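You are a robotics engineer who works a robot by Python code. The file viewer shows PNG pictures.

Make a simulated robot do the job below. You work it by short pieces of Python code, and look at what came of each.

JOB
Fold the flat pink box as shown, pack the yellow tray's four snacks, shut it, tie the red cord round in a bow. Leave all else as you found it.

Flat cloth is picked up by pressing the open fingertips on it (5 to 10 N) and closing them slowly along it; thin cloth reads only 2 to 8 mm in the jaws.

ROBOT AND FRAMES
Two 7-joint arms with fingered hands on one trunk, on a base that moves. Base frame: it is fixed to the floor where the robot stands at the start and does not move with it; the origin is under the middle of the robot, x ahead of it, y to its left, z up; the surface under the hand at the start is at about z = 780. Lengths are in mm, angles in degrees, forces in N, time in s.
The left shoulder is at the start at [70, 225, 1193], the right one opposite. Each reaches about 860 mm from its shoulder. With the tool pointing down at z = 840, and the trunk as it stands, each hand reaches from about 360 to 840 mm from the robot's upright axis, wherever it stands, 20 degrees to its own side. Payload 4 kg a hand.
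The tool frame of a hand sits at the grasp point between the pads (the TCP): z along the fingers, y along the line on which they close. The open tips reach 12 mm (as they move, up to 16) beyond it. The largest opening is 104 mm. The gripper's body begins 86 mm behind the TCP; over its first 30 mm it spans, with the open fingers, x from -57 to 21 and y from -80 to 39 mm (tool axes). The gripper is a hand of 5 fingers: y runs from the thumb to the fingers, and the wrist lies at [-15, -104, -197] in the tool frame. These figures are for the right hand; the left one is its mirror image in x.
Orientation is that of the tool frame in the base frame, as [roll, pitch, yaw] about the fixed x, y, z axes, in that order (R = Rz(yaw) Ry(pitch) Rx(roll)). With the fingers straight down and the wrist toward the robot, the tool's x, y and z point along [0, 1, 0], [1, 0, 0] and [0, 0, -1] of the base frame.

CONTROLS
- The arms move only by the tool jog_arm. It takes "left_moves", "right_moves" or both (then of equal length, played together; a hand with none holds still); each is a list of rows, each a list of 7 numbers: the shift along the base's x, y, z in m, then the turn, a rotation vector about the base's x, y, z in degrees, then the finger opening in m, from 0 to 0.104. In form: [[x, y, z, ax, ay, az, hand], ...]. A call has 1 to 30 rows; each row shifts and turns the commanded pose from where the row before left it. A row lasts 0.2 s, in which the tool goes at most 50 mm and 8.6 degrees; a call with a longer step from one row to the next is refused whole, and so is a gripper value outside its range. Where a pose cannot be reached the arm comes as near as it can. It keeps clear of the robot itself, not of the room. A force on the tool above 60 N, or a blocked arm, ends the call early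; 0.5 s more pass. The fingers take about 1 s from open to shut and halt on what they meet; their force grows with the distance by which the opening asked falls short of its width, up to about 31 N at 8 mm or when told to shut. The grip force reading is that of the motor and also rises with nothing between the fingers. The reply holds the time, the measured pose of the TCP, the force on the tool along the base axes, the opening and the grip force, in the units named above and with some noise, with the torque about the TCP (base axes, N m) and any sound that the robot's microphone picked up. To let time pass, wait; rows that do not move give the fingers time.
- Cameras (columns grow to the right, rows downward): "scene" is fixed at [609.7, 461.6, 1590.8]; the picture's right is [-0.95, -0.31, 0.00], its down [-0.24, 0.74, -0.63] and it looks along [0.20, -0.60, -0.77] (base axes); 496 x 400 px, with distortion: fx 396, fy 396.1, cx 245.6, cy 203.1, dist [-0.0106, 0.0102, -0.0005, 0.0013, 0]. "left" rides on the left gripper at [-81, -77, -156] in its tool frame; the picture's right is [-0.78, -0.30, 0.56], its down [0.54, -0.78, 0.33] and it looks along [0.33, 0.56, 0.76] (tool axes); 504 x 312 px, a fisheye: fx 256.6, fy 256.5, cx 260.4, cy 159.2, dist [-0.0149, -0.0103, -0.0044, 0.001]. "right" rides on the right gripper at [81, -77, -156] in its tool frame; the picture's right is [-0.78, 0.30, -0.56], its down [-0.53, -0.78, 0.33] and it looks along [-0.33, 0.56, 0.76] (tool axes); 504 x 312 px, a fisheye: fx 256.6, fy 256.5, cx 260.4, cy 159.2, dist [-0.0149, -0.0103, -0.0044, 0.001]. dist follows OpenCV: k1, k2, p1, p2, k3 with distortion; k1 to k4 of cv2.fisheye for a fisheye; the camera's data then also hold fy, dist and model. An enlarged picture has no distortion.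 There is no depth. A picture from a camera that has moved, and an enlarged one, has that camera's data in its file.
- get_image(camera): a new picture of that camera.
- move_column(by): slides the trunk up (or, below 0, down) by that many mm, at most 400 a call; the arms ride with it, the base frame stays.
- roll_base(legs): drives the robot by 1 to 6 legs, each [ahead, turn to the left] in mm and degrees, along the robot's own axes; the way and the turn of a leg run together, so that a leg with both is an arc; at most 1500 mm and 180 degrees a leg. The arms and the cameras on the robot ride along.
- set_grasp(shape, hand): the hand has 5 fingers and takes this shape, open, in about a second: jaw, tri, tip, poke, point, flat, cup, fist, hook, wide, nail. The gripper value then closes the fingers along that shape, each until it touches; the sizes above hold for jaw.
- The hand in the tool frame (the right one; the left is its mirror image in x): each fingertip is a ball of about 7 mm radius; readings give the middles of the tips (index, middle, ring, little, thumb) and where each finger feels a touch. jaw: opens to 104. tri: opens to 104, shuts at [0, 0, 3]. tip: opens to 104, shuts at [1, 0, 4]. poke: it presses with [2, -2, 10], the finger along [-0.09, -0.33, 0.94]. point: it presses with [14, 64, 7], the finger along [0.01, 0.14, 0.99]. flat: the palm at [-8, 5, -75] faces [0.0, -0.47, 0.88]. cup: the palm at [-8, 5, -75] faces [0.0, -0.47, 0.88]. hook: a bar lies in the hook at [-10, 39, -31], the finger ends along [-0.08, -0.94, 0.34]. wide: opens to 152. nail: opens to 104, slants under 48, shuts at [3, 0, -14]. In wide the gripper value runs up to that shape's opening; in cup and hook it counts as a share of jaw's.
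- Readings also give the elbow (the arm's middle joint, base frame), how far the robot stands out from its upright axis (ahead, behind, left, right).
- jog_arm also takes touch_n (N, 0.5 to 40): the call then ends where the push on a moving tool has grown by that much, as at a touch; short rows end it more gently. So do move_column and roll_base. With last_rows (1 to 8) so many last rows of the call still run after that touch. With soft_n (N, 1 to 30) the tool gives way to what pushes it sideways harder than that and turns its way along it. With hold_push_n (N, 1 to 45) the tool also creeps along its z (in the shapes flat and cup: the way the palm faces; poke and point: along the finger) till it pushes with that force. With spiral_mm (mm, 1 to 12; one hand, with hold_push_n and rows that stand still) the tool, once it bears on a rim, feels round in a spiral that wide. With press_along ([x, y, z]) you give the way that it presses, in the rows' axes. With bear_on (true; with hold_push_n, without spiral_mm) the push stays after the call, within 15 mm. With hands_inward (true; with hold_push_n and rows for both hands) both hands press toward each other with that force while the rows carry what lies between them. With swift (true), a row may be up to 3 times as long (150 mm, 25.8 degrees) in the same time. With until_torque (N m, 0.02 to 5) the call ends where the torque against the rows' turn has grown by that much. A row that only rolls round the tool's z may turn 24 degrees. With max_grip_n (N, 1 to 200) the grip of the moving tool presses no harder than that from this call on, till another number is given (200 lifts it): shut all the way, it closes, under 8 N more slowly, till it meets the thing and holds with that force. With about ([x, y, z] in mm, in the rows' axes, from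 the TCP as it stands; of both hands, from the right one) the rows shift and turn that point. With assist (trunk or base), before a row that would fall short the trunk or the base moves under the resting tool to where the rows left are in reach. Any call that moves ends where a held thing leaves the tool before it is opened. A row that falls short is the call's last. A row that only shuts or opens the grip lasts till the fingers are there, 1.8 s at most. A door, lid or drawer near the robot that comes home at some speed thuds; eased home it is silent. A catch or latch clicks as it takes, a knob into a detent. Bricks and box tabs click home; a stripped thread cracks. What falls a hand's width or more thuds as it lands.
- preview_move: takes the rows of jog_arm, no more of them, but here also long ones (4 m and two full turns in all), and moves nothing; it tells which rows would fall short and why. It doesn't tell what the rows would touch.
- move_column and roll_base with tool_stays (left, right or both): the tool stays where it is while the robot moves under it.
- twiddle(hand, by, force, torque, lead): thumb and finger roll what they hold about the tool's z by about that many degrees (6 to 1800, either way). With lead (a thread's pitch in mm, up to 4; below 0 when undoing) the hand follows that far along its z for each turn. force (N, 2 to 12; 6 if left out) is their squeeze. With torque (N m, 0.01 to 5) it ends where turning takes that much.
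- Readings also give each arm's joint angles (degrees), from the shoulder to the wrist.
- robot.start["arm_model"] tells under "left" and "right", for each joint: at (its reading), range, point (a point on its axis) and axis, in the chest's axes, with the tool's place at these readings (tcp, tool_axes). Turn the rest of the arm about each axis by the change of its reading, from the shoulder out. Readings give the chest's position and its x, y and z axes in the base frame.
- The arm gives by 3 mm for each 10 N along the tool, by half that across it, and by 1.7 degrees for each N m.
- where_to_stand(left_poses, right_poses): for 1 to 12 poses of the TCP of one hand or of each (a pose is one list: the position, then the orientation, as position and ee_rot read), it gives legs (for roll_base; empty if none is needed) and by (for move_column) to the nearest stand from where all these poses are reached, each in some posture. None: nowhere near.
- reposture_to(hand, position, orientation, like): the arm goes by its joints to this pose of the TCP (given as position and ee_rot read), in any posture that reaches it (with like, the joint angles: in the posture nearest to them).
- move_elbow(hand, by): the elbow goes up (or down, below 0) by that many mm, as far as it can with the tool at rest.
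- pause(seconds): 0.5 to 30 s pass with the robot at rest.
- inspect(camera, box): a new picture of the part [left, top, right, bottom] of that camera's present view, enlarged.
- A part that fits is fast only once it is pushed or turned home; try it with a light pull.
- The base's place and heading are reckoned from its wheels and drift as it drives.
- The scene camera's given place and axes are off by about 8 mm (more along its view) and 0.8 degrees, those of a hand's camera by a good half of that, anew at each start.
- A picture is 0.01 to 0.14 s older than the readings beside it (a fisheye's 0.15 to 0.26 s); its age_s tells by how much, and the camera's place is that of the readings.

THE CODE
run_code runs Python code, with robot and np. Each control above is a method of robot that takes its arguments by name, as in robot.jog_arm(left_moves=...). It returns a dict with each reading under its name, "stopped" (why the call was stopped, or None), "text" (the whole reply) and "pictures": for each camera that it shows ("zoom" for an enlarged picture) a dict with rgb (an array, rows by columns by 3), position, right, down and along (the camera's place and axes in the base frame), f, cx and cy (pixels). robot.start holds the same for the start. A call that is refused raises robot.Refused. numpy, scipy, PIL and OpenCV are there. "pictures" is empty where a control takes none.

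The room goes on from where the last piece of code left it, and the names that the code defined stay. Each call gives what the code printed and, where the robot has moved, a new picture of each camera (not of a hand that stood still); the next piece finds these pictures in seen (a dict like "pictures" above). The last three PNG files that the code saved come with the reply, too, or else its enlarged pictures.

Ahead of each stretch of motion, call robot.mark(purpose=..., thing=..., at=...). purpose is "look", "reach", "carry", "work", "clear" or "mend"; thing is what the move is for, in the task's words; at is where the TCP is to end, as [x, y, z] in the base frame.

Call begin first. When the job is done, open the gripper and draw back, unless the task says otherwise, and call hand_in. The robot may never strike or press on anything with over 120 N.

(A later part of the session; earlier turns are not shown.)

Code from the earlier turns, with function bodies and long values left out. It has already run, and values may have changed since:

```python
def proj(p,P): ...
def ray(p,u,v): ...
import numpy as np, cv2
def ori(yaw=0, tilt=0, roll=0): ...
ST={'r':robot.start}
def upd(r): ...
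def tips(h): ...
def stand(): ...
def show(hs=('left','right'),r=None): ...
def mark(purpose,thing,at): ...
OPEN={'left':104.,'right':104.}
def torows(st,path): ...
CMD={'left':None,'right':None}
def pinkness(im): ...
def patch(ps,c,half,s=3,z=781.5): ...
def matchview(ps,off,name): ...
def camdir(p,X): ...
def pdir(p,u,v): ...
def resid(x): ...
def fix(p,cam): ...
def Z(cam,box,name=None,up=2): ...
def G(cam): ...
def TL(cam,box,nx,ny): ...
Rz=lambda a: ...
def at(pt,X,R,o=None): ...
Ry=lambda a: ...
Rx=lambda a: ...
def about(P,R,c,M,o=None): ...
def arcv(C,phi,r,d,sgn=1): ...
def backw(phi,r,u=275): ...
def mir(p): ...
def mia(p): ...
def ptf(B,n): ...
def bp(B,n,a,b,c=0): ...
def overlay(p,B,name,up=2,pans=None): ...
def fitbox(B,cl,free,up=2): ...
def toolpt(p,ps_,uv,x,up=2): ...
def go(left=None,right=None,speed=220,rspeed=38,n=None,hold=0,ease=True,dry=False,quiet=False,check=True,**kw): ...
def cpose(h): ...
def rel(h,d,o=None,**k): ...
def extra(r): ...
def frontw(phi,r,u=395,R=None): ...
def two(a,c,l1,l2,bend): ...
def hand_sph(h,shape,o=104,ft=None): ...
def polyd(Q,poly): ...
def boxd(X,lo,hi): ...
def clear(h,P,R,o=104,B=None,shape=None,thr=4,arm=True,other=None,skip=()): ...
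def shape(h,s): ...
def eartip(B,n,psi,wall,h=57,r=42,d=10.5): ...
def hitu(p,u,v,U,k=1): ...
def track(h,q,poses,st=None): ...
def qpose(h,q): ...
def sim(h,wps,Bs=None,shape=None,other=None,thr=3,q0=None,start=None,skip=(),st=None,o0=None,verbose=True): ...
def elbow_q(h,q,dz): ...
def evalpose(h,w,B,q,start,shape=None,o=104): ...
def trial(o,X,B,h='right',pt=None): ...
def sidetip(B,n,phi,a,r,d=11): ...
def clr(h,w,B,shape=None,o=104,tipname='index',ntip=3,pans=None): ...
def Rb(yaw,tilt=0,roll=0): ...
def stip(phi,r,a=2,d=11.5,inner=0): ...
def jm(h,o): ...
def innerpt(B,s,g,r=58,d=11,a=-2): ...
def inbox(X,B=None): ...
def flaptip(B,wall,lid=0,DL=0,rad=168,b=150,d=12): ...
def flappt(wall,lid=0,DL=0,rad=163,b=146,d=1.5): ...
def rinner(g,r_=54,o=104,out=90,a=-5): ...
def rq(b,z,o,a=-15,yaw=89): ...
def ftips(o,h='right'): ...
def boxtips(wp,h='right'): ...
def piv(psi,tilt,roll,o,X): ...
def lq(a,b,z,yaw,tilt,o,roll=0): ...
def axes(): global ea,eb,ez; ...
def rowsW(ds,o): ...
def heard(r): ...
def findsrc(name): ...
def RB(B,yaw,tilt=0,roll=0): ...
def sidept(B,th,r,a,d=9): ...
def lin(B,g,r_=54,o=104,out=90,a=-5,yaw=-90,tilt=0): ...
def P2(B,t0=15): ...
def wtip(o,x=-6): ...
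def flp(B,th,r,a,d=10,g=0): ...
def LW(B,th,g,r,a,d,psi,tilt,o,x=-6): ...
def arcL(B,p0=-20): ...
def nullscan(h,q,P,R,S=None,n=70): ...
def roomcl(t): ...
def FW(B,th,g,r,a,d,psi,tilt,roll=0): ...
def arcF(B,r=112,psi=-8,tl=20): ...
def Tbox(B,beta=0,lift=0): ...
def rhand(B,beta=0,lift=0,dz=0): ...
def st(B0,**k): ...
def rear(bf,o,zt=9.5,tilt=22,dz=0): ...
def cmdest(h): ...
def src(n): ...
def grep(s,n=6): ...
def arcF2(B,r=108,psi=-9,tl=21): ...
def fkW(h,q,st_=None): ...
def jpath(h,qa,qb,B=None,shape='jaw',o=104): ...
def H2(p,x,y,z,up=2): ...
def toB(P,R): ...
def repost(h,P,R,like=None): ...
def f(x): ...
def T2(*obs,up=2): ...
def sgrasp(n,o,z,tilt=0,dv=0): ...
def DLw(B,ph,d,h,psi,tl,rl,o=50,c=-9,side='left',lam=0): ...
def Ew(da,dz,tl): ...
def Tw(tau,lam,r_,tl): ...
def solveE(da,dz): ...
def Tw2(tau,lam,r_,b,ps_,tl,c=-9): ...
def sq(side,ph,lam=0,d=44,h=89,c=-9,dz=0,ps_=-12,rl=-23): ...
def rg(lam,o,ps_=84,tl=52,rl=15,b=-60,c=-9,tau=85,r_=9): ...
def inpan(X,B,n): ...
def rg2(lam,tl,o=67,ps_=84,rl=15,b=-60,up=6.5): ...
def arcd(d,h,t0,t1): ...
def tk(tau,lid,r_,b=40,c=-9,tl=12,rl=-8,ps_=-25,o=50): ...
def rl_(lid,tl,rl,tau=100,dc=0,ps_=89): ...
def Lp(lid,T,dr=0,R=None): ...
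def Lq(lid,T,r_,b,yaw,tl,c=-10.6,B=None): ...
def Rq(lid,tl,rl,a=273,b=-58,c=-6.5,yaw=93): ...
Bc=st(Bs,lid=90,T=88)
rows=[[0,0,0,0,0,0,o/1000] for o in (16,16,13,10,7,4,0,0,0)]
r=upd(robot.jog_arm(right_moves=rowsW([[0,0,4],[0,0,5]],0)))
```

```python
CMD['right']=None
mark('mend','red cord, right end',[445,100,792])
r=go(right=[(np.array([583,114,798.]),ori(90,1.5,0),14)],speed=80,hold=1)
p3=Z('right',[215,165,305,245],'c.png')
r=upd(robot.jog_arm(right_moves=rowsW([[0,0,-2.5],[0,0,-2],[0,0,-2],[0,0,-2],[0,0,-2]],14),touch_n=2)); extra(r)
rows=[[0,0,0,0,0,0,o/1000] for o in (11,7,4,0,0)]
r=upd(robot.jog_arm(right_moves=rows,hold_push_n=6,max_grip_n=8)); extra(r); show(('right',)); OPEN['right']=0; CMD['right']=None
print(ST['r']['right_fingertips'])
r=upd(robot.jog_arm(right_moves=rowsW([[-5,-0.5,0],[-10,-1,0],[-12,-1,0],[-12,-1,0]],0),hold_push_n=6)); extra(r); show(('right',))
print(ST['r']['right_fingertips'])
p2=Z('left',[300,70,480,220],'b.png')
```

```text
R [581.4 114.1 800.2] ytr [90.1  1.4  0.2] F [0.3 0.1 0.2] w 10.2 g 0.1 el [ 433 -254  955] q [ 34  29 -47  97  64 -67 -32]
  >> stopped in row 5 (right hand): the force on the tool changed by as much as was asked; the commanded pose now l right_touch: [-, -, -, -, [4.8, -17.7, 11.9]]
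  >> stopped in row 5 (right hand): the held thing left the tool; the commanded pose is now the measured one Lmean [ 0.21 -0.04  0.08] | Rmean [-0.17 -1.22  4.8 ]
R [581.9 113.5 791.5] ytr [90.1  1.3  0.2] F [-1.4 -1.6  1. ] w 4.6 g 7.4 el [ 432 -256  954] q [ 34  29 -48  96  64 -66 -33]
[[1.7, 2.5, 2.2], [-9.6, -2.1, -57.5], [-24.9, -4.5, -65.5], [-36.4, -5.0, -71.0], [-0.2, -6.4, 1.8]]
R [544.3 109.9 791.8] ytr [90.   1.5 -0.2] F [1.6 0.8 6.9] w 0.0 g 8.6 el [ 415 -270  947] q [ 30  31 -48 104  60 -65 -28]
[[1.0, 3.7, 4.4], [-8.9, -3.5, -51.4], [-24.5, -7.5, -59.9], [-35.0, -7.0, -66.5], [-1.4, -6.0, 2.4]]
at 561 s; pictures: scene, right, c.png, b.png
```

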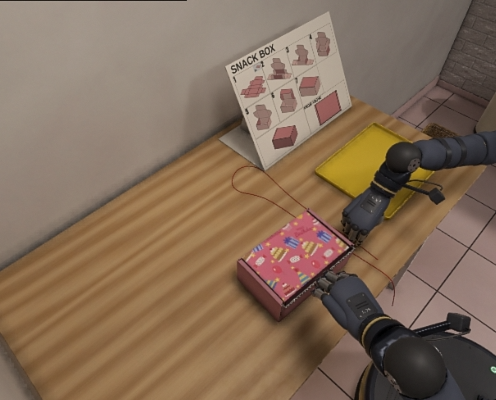

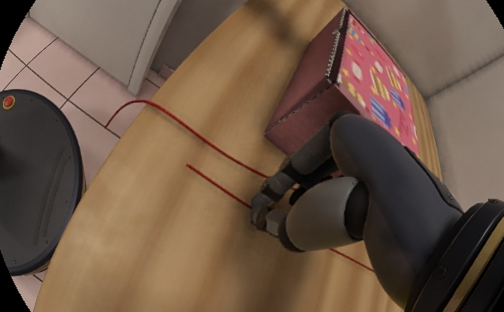

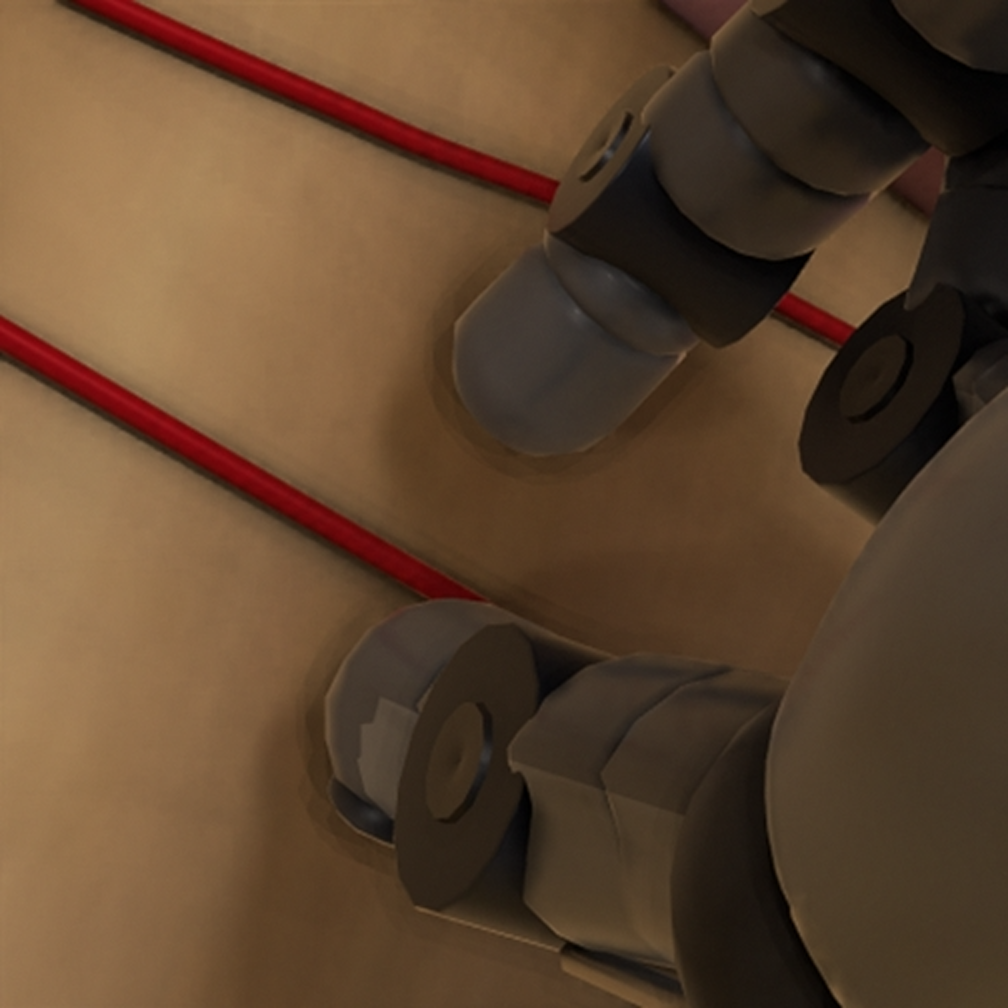

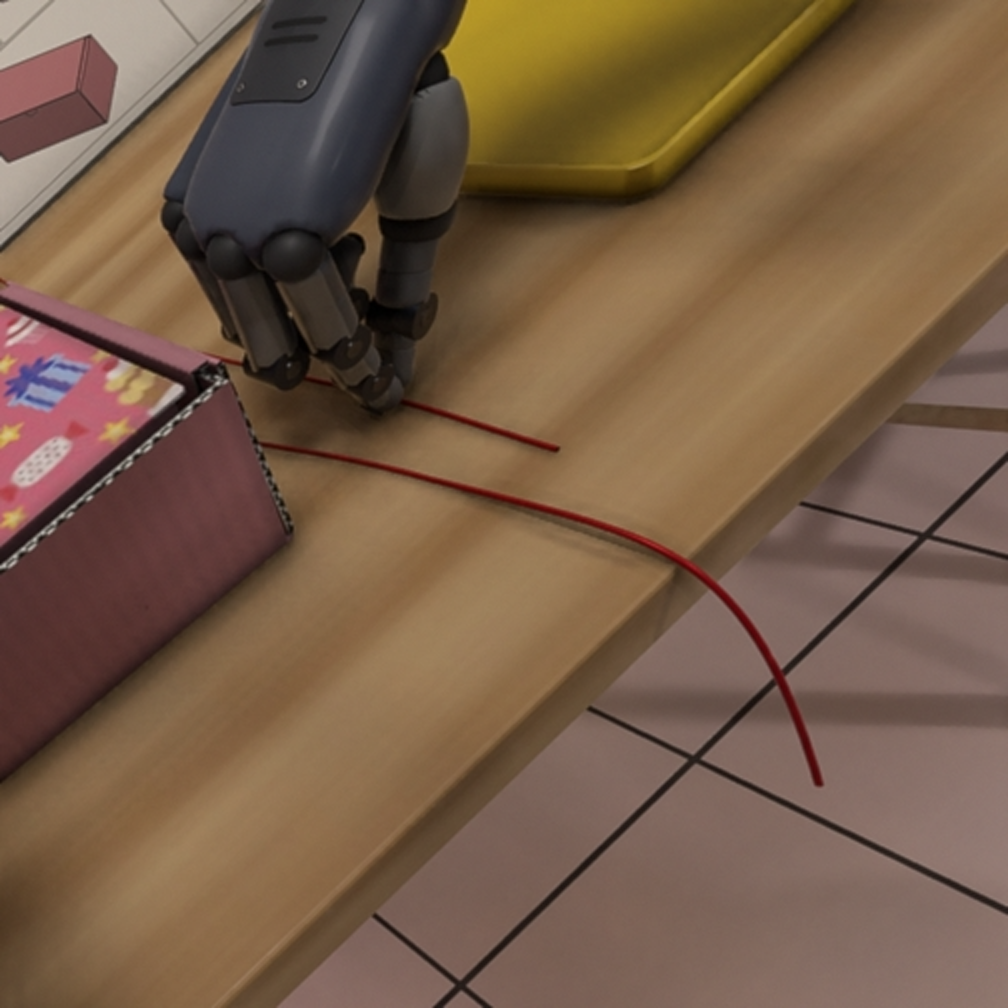

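```python
TP=np.array([0.3,-0.5,3.7])
for yaw,rl in((90,30),(90,38),(90,45)):
    w=at(TP,(560,113,792),ori(yaw,0,rl),14); print(yaw,rl); sim('right',[w],Bc)
p3=Z('right',[235,190,290,235],'c.png')
p2=Z('left',[350,105,390,135],'b.png')
```

```text
90 30
  0 [562 114 795] q [ 40  22 -45  73  86 -82 -35] el [ 452 -209  963]  index-table 1, thumb-table 2
90 38
  0 [563 114 795] q [ 42  19 -44  64  91 -86 -37] el [ 459 -191  966]  index-table 1, thumb-table 2
90 45
  0 [563 114 794] q [ 44  16 -44  55  94 -90 -39] el [ 465 -172  971]  index-table 1, thumb-table 2
at 561 s; pictures: c.png, b.png
```

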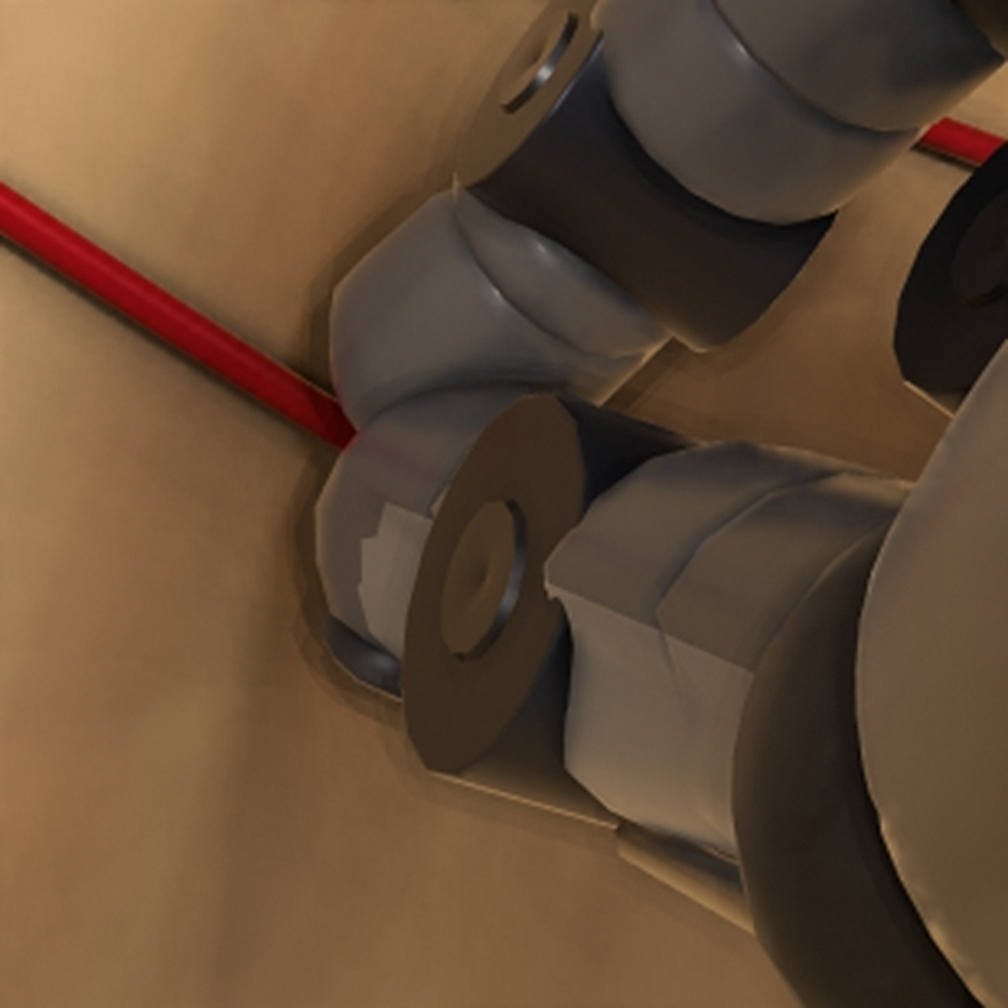

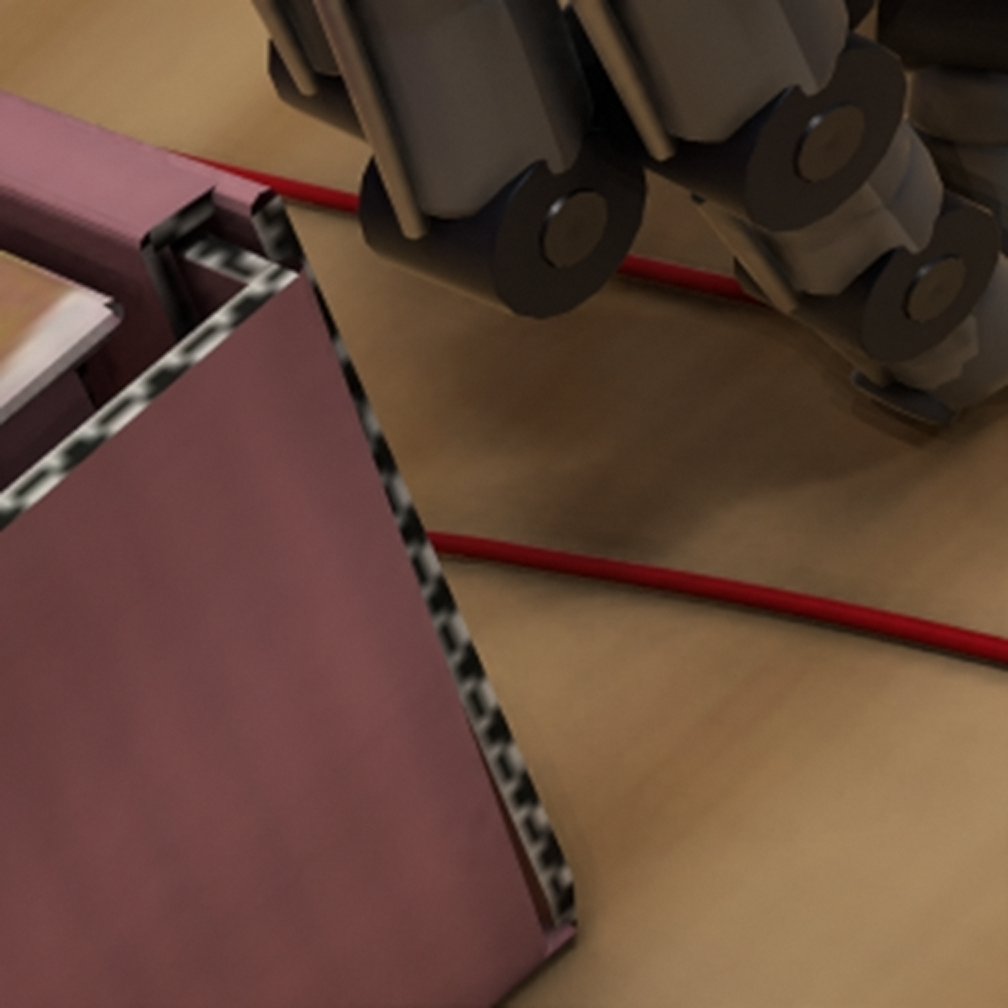

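```python
Rp=ori(90,42,0)
w=at((14,63,0),(585,108,815),Rp,0)
print(np.round(w[0]))
CMD['right']=None
sim('right',[(np.array([550,95,815.]),ori(90,12,0),0),(w[0]+[0,0,15],Rp,0)],Bc)
```

```text
[599.  61. 773.]
  0 [550  95 815] q [ 25  37 -42 106  71 -58 -37] el [ 394 -306  952]  
  1 [599  61 788] q [ 13  31 -23  81 115 -59 -91] el [ 345 -294  917]  thumb-table -7, index-table 2
at 561 s; pictures: none, as the robot has not moved
```

```python
mark('reach','red cord, right end',[590,60,820])
r=go(right=[(np.array([550,100,812.]),ori(90,8,0),0),(np.array([585,62,825.]),ori(90,28,0),0)],speed=100,quiet=True)
shape('right','point'); show(('right',)); print(OPEN)
p2=Z('left',[300,60,480,220],'b.png')
p3=Z('right',[160,90,360,260],'c.png')
```

```text
right point 0.0 [[13.2, 60.4, 1.8], [-9.7, -7.9, -52.2], [-25.5, -9.9, -59.4], [-38.2, -9.5, -61.1], [18.8, 33.4, -27.4]]
R [584.4  61.9 821.2] ytr [90.2 27.7  0.2] F [-0.2  0.2  0.1] w 0.0 g 0.1 el [ 368 -327  949] q [ 18  39 -31  97  97 -53 -65]
{'left': 50.0, 'right': 104.0}
at 564 s; pictures: scene, right, b.png, c.png
```

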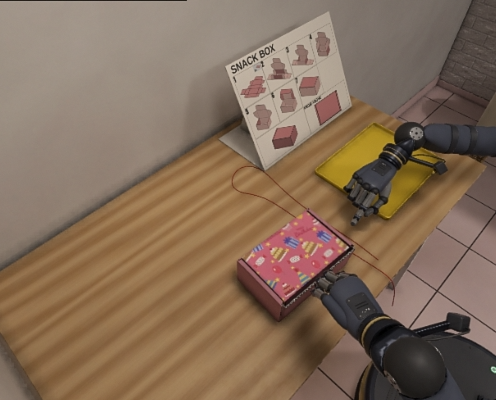

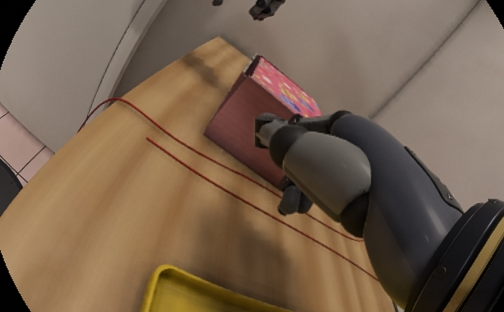

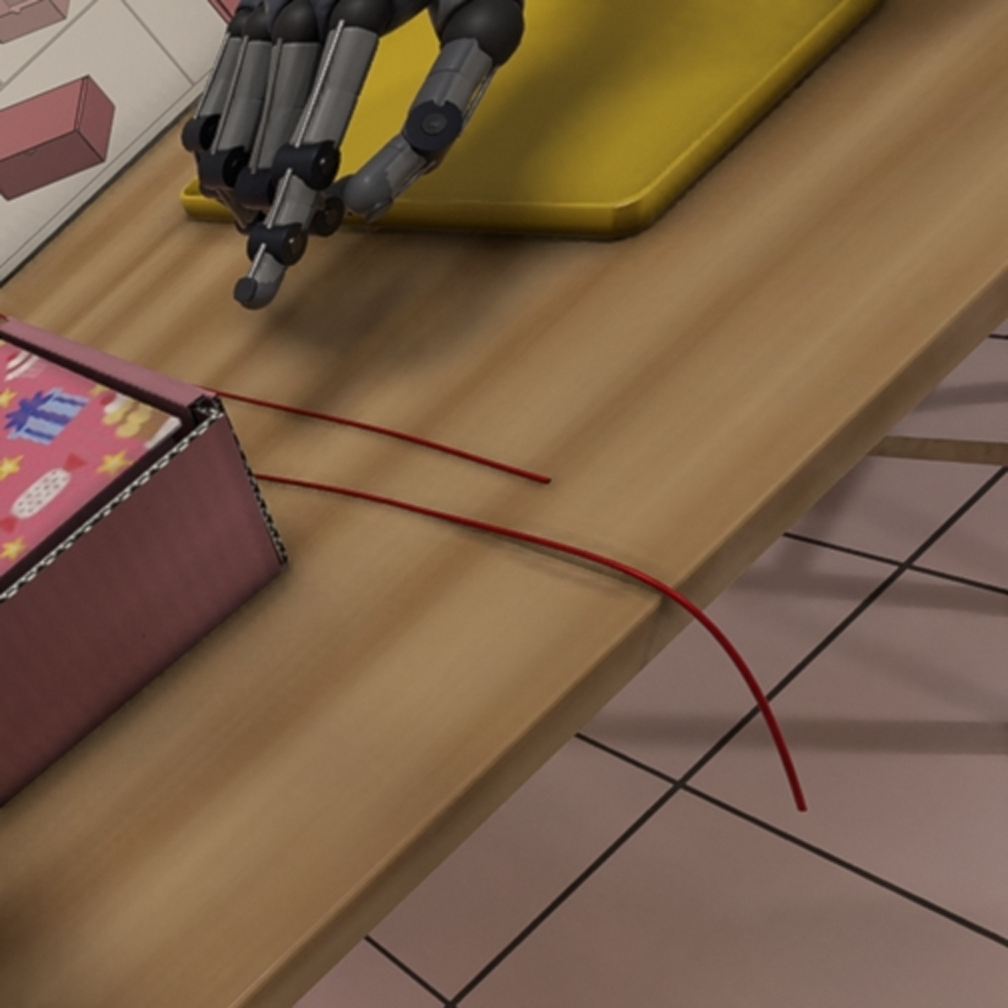

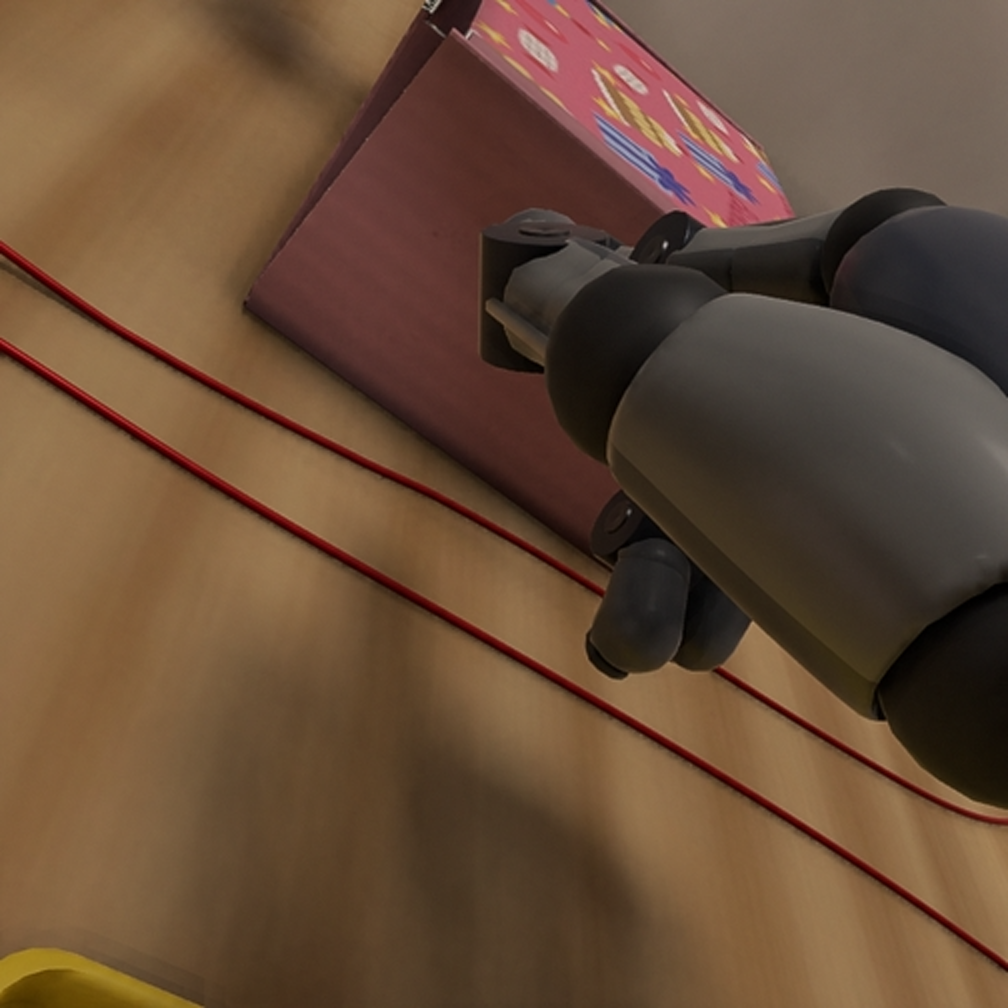

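```python
print([np.round(H2(p3,x,y,781.3),1) for x,y in((0,342),(330,550),(500,648),(700,762))],H2(p2,550,481,781.3),H2(p2,300,412,781.3))
IP=np.array([13.2,60.4,1.8]); Rp=ori(90,22,0)
w=at(IP,(586,113.5,795),Rp,104)
mark('reach','red cord, right end',w[0])
r=go(right=[w],speed=80,quiet=True); print(tips('right')[0])
p2=Z('left',[325,90,385,135],'b.png')
p3=Z('right',[220,100,320,190],'c.png')
```

```text
[array([494. , 111.7, 781.3]), array([568.4, 110. , 781.3]), array([613.4, 111.9, 781.3]), array([675.4, 114.8, 781.3])] [483.67030128 110.97081042 781.3       ] [584.48298108 111.33334242 781.3       ]
[584.99001688 114.9684998  798.01058448]
at 565 s; pictures: scene, right, b.png, c.png
```

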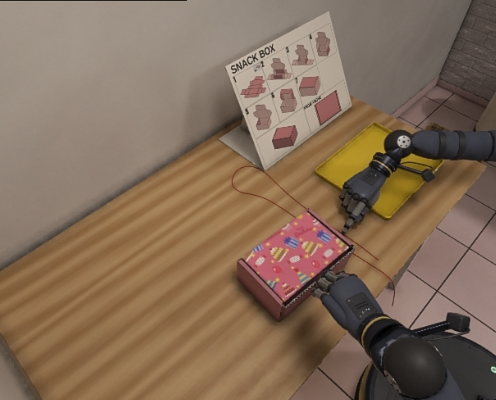

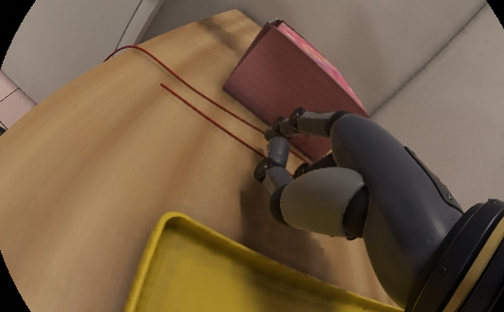

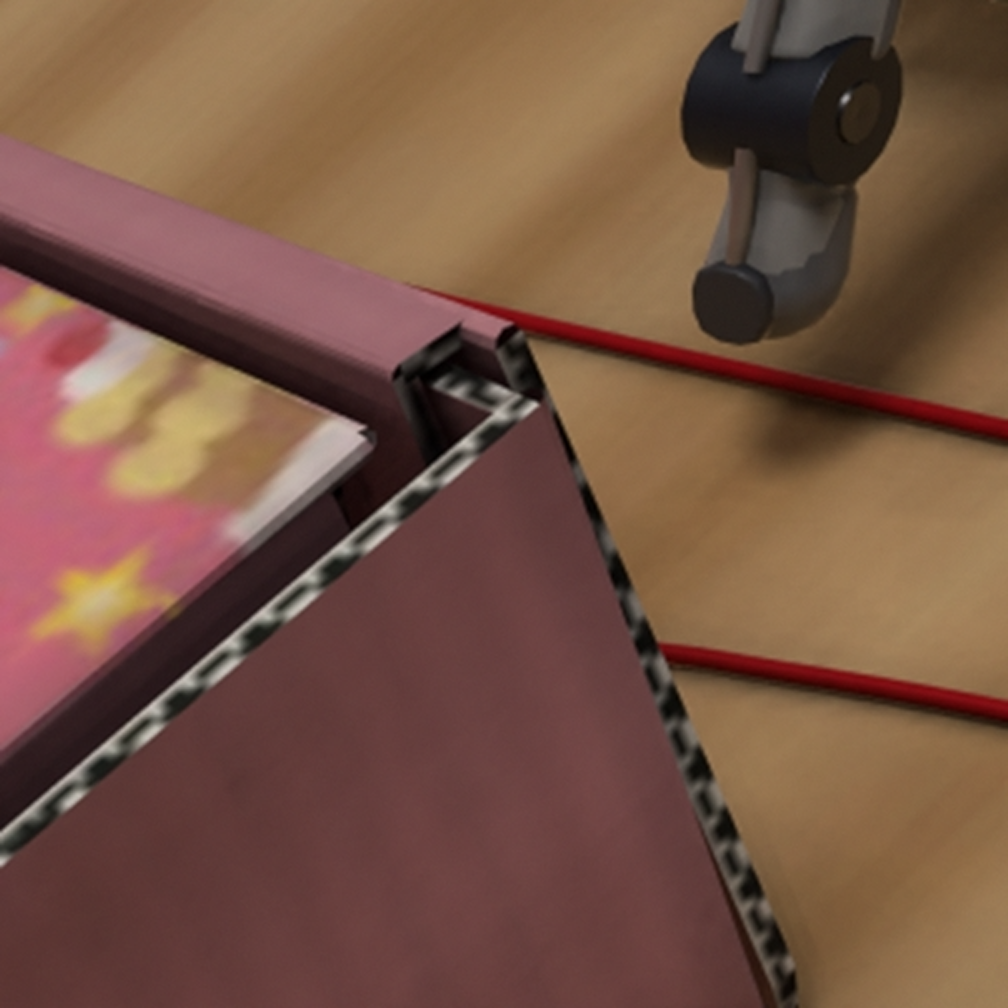

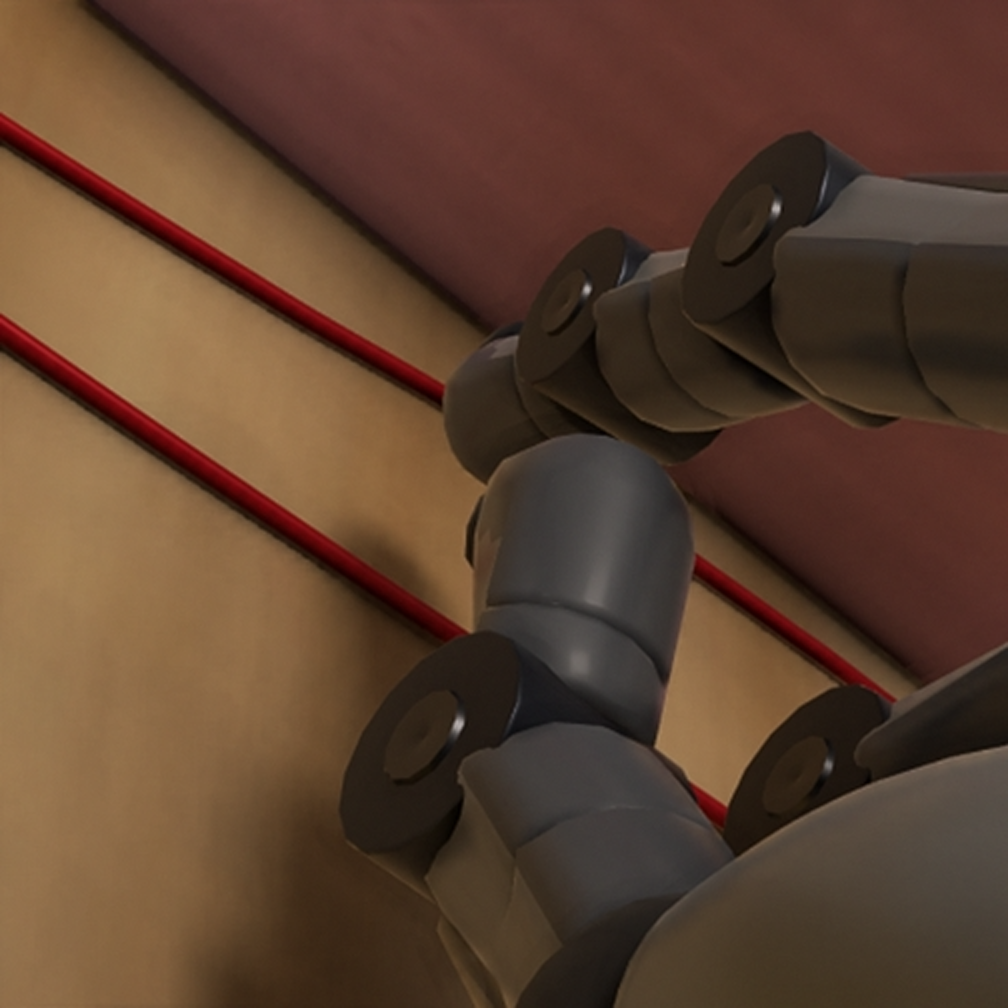

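```python
print((proj(p3,tips('right')[:1])+.5)*2,(proj(p2,tips('right')[:1])+.5)*2, H2(p3,440,622,781.3),H2(p2,790,382,781.3))
r=upd(robot.jog_arm(right_moves=rowsW([[0,-3.5,-3],[0,0,-2.5],[0,0,-2],[0,0,-2],[0,0,-2],[0,0,-2]],104),touch_n=1.5)); extra(r); print(tips('right')[0])
mark('work','red cord, right end',[455,40,775])
r=upd(robot.jog_arm(right_moves=rowsW([[0,0,0],[-4,-0.5,0],[-9,-1.5,0],[-12,-2,0],[-12,-2,0]],104),hold_push_n=2.5)); extra(r); show(('right',)); print(tips('right')[0])
p2=Z('left',[325,80,455,180],'b.png')
```

```text
[[498.66884355 412.12562639]] [[771.95718871 297.89599716]] [592.79469318 108.59714815 781.3       ] [591.50087741 111.7656518  781.3       ]
  >> stopped in row 6 (right hand): the force on the tool changed by as much as was asked; the commanded pose now l 
[585.61045133 112.44042753 786.68410054]
  >>  right_touch: [[14.1, 61.4, 4.5], -, -, -, -]
R [561.5  49.  762. ] ytr [90.1 22.7  0.3] F [0.5 0.4 2.3] w 96.1 g 0.0 el [ 348 -332  940] q [ 14  39 -34  95  93 -50 -68]
[547.36947328 107.84946235 787.23326156]
at 569 s; pictures: scene, right, b.png
```

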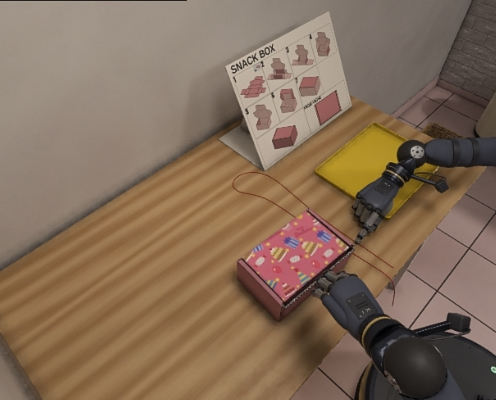

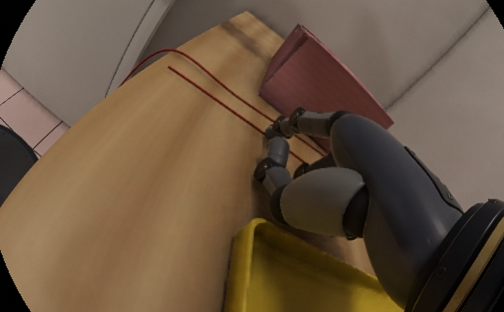

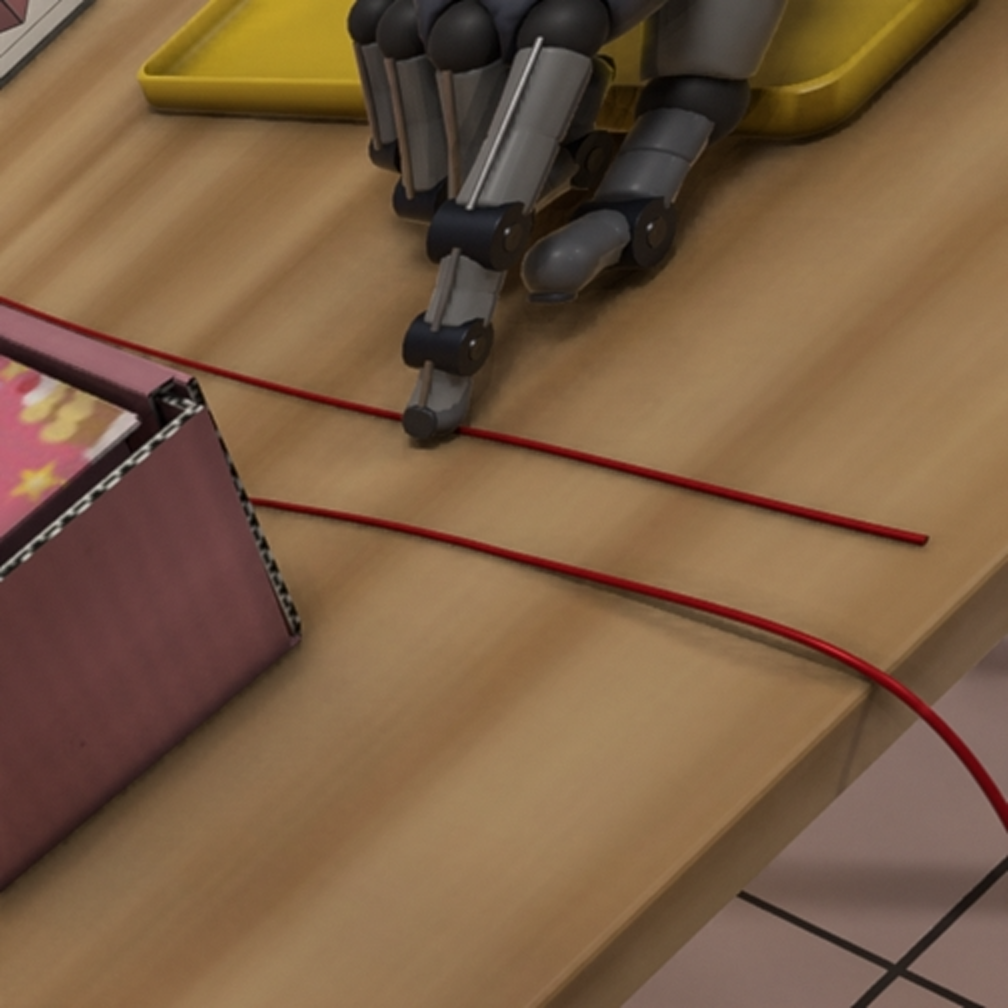

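```python
r=upd(robot.jog_arm(right_moves=rowsW([[-6,0,0],[-12,-0.5,0],[-16,-0.5,0],[-18,-0.5,0],[-18,-0.5,0],[-15,-0.5,0],[-10,0,0],[-5,0,0]],104),hold_push_n=2.5)); extra(r); show(('right',)); print(tips('right')[0])
CMD['right']=None
p2=Z('left',[370,100,500,240],'b.png')
p1=Z('scene',[340,230,430,320],'a.png')
```

```text
>>  right_touch: [[13.3, 59.7, 5.9], -, -, -, -]
R [462.4  47.4 760.9] ytr [89.8 22.5  0.2] F [ 0.3 -0.9  2.8] w 96.1 g 0.1 el [ 296 -374  951] q [  0  45 -35 113  83 -41 -59]
[449.20143039 104.97414964 784.88054377]
at 571 s; pictures: scene, right, b.png, a.png
```

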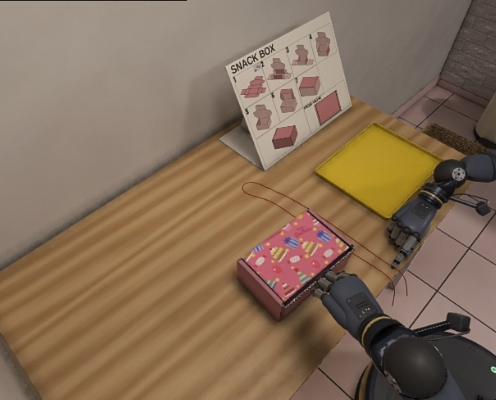

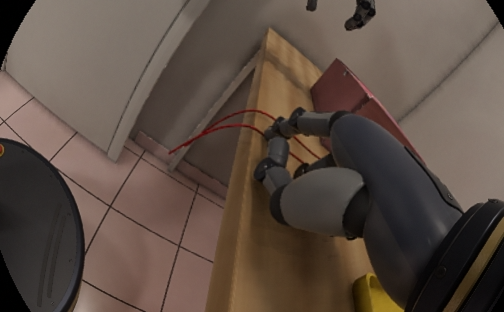

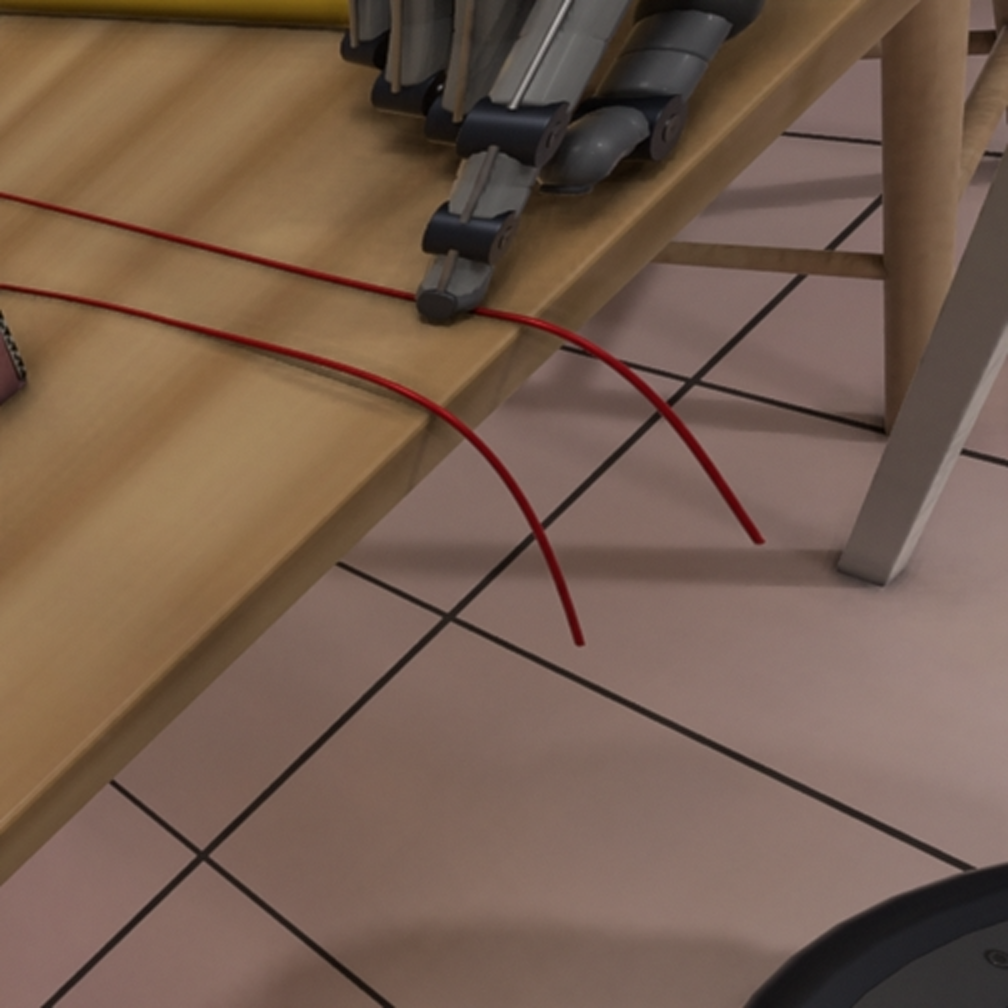

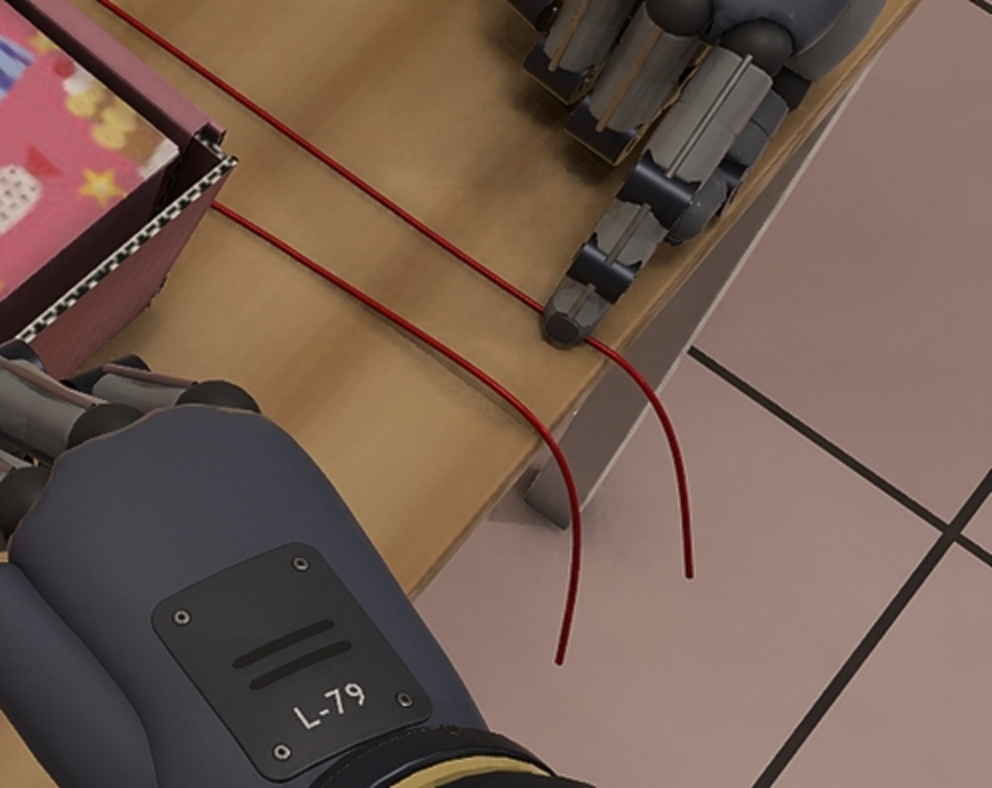

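```python
mark('reach','red cord, right end',[440,60,850])
r=go(right=[(np.array([455,45,785.]),ori(90,20,0),104),(np.array([425,62,850.]),ori(90,8,0),104)],speed=110,quiet=True)
shape('right','tip'); shape('left','tip')
from scipy import ndimage as ndi
def red(p):
    im=p['rgb'].astype(np.float32); r_,g_,b_=im[...,0],im[...,1],im[...,2]
    return np.clip((r_/(g_+b_+12)-0.95)/0.9,0,1)
def samp(M,uv): return ndi.map_coordinates(M,[uv[:,1],uv[:,0]],order=1,mode='constant',cval=0)
def snap(p,x,y,rad=8):
    M=ndi.gaussian_filter(red(p),1.0); x=(x+.5)/2-.5; y=(y+.5)/2-.5
    Y,X=np.mgrid[:M.shape[0],:M.shape[1]]; c=np.array([x,y])
    d=np.hypot(X-x,Y-y); m=(M>0.5*M[d<rad].max())&(d<rad); i=np.argmin(np.where(m,d,1e9)); c=np.array([X.flat[i],Y.flat[i]],float)
    for _ in range(3):
        w=red(p)*np.exp(-((X-c[0])**2+(Y-c[1])**2)/(2*3.5**2)); c=np.array([(w*X).sum(),(w*Y).sum()])/w.sum()
    return c
def cpt(pa,x,y,*pbs,zr=(600,1100),quiet=False):
    c=snap(pa,x,y); d=ray(pa,*c); t=np.arange(60,1400,0.25); X=pa['position']+t[:,None]*d; ok=(X[:,2]>zr[0])&(X[:,2]<zr[1]); X=X[ok]; out=[]
    for pb in pbs:
        s=samp(ndi.gaussian_filter(red(pb),0.7),proj(pb,X)); lab,n=ndi.label(s>0.12)
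        o=[(X[lab==k]*s[lab==k,None]).sum(0)/s[lab==k].sum() for k in range(1,n+1)]; out.append(o)
        if not quiet: print((x,y),[tuple(np.round(q,1).tolist()) for q in o])
    return out
p1=Z('scene',[225,165,425,325],'a.png')
p2=Z('left',[350,70,500,240],'b.png')
p3=Z('right',[150,120,330,290],'c.png')
```

```text
right tip 99.1 [[0.2, 58.1, 2.1], [-9.0, -4.0, -48.1], [-25.9, -8.0, -55.3], [-37.0, -8.8, -63.1], [1.6, -53.5, 3.9]]
left tip 96.4 [[-0.3, 58.1, 1.9], [9.1, -3.2, -45.0], [25.0, -7.3, -52.8], [37.0, -9.3, -55.2], [0.5, -57.6, 1.2]]
at 575 s; pictures: scene, right, left, a.png, b.png, c.png
```

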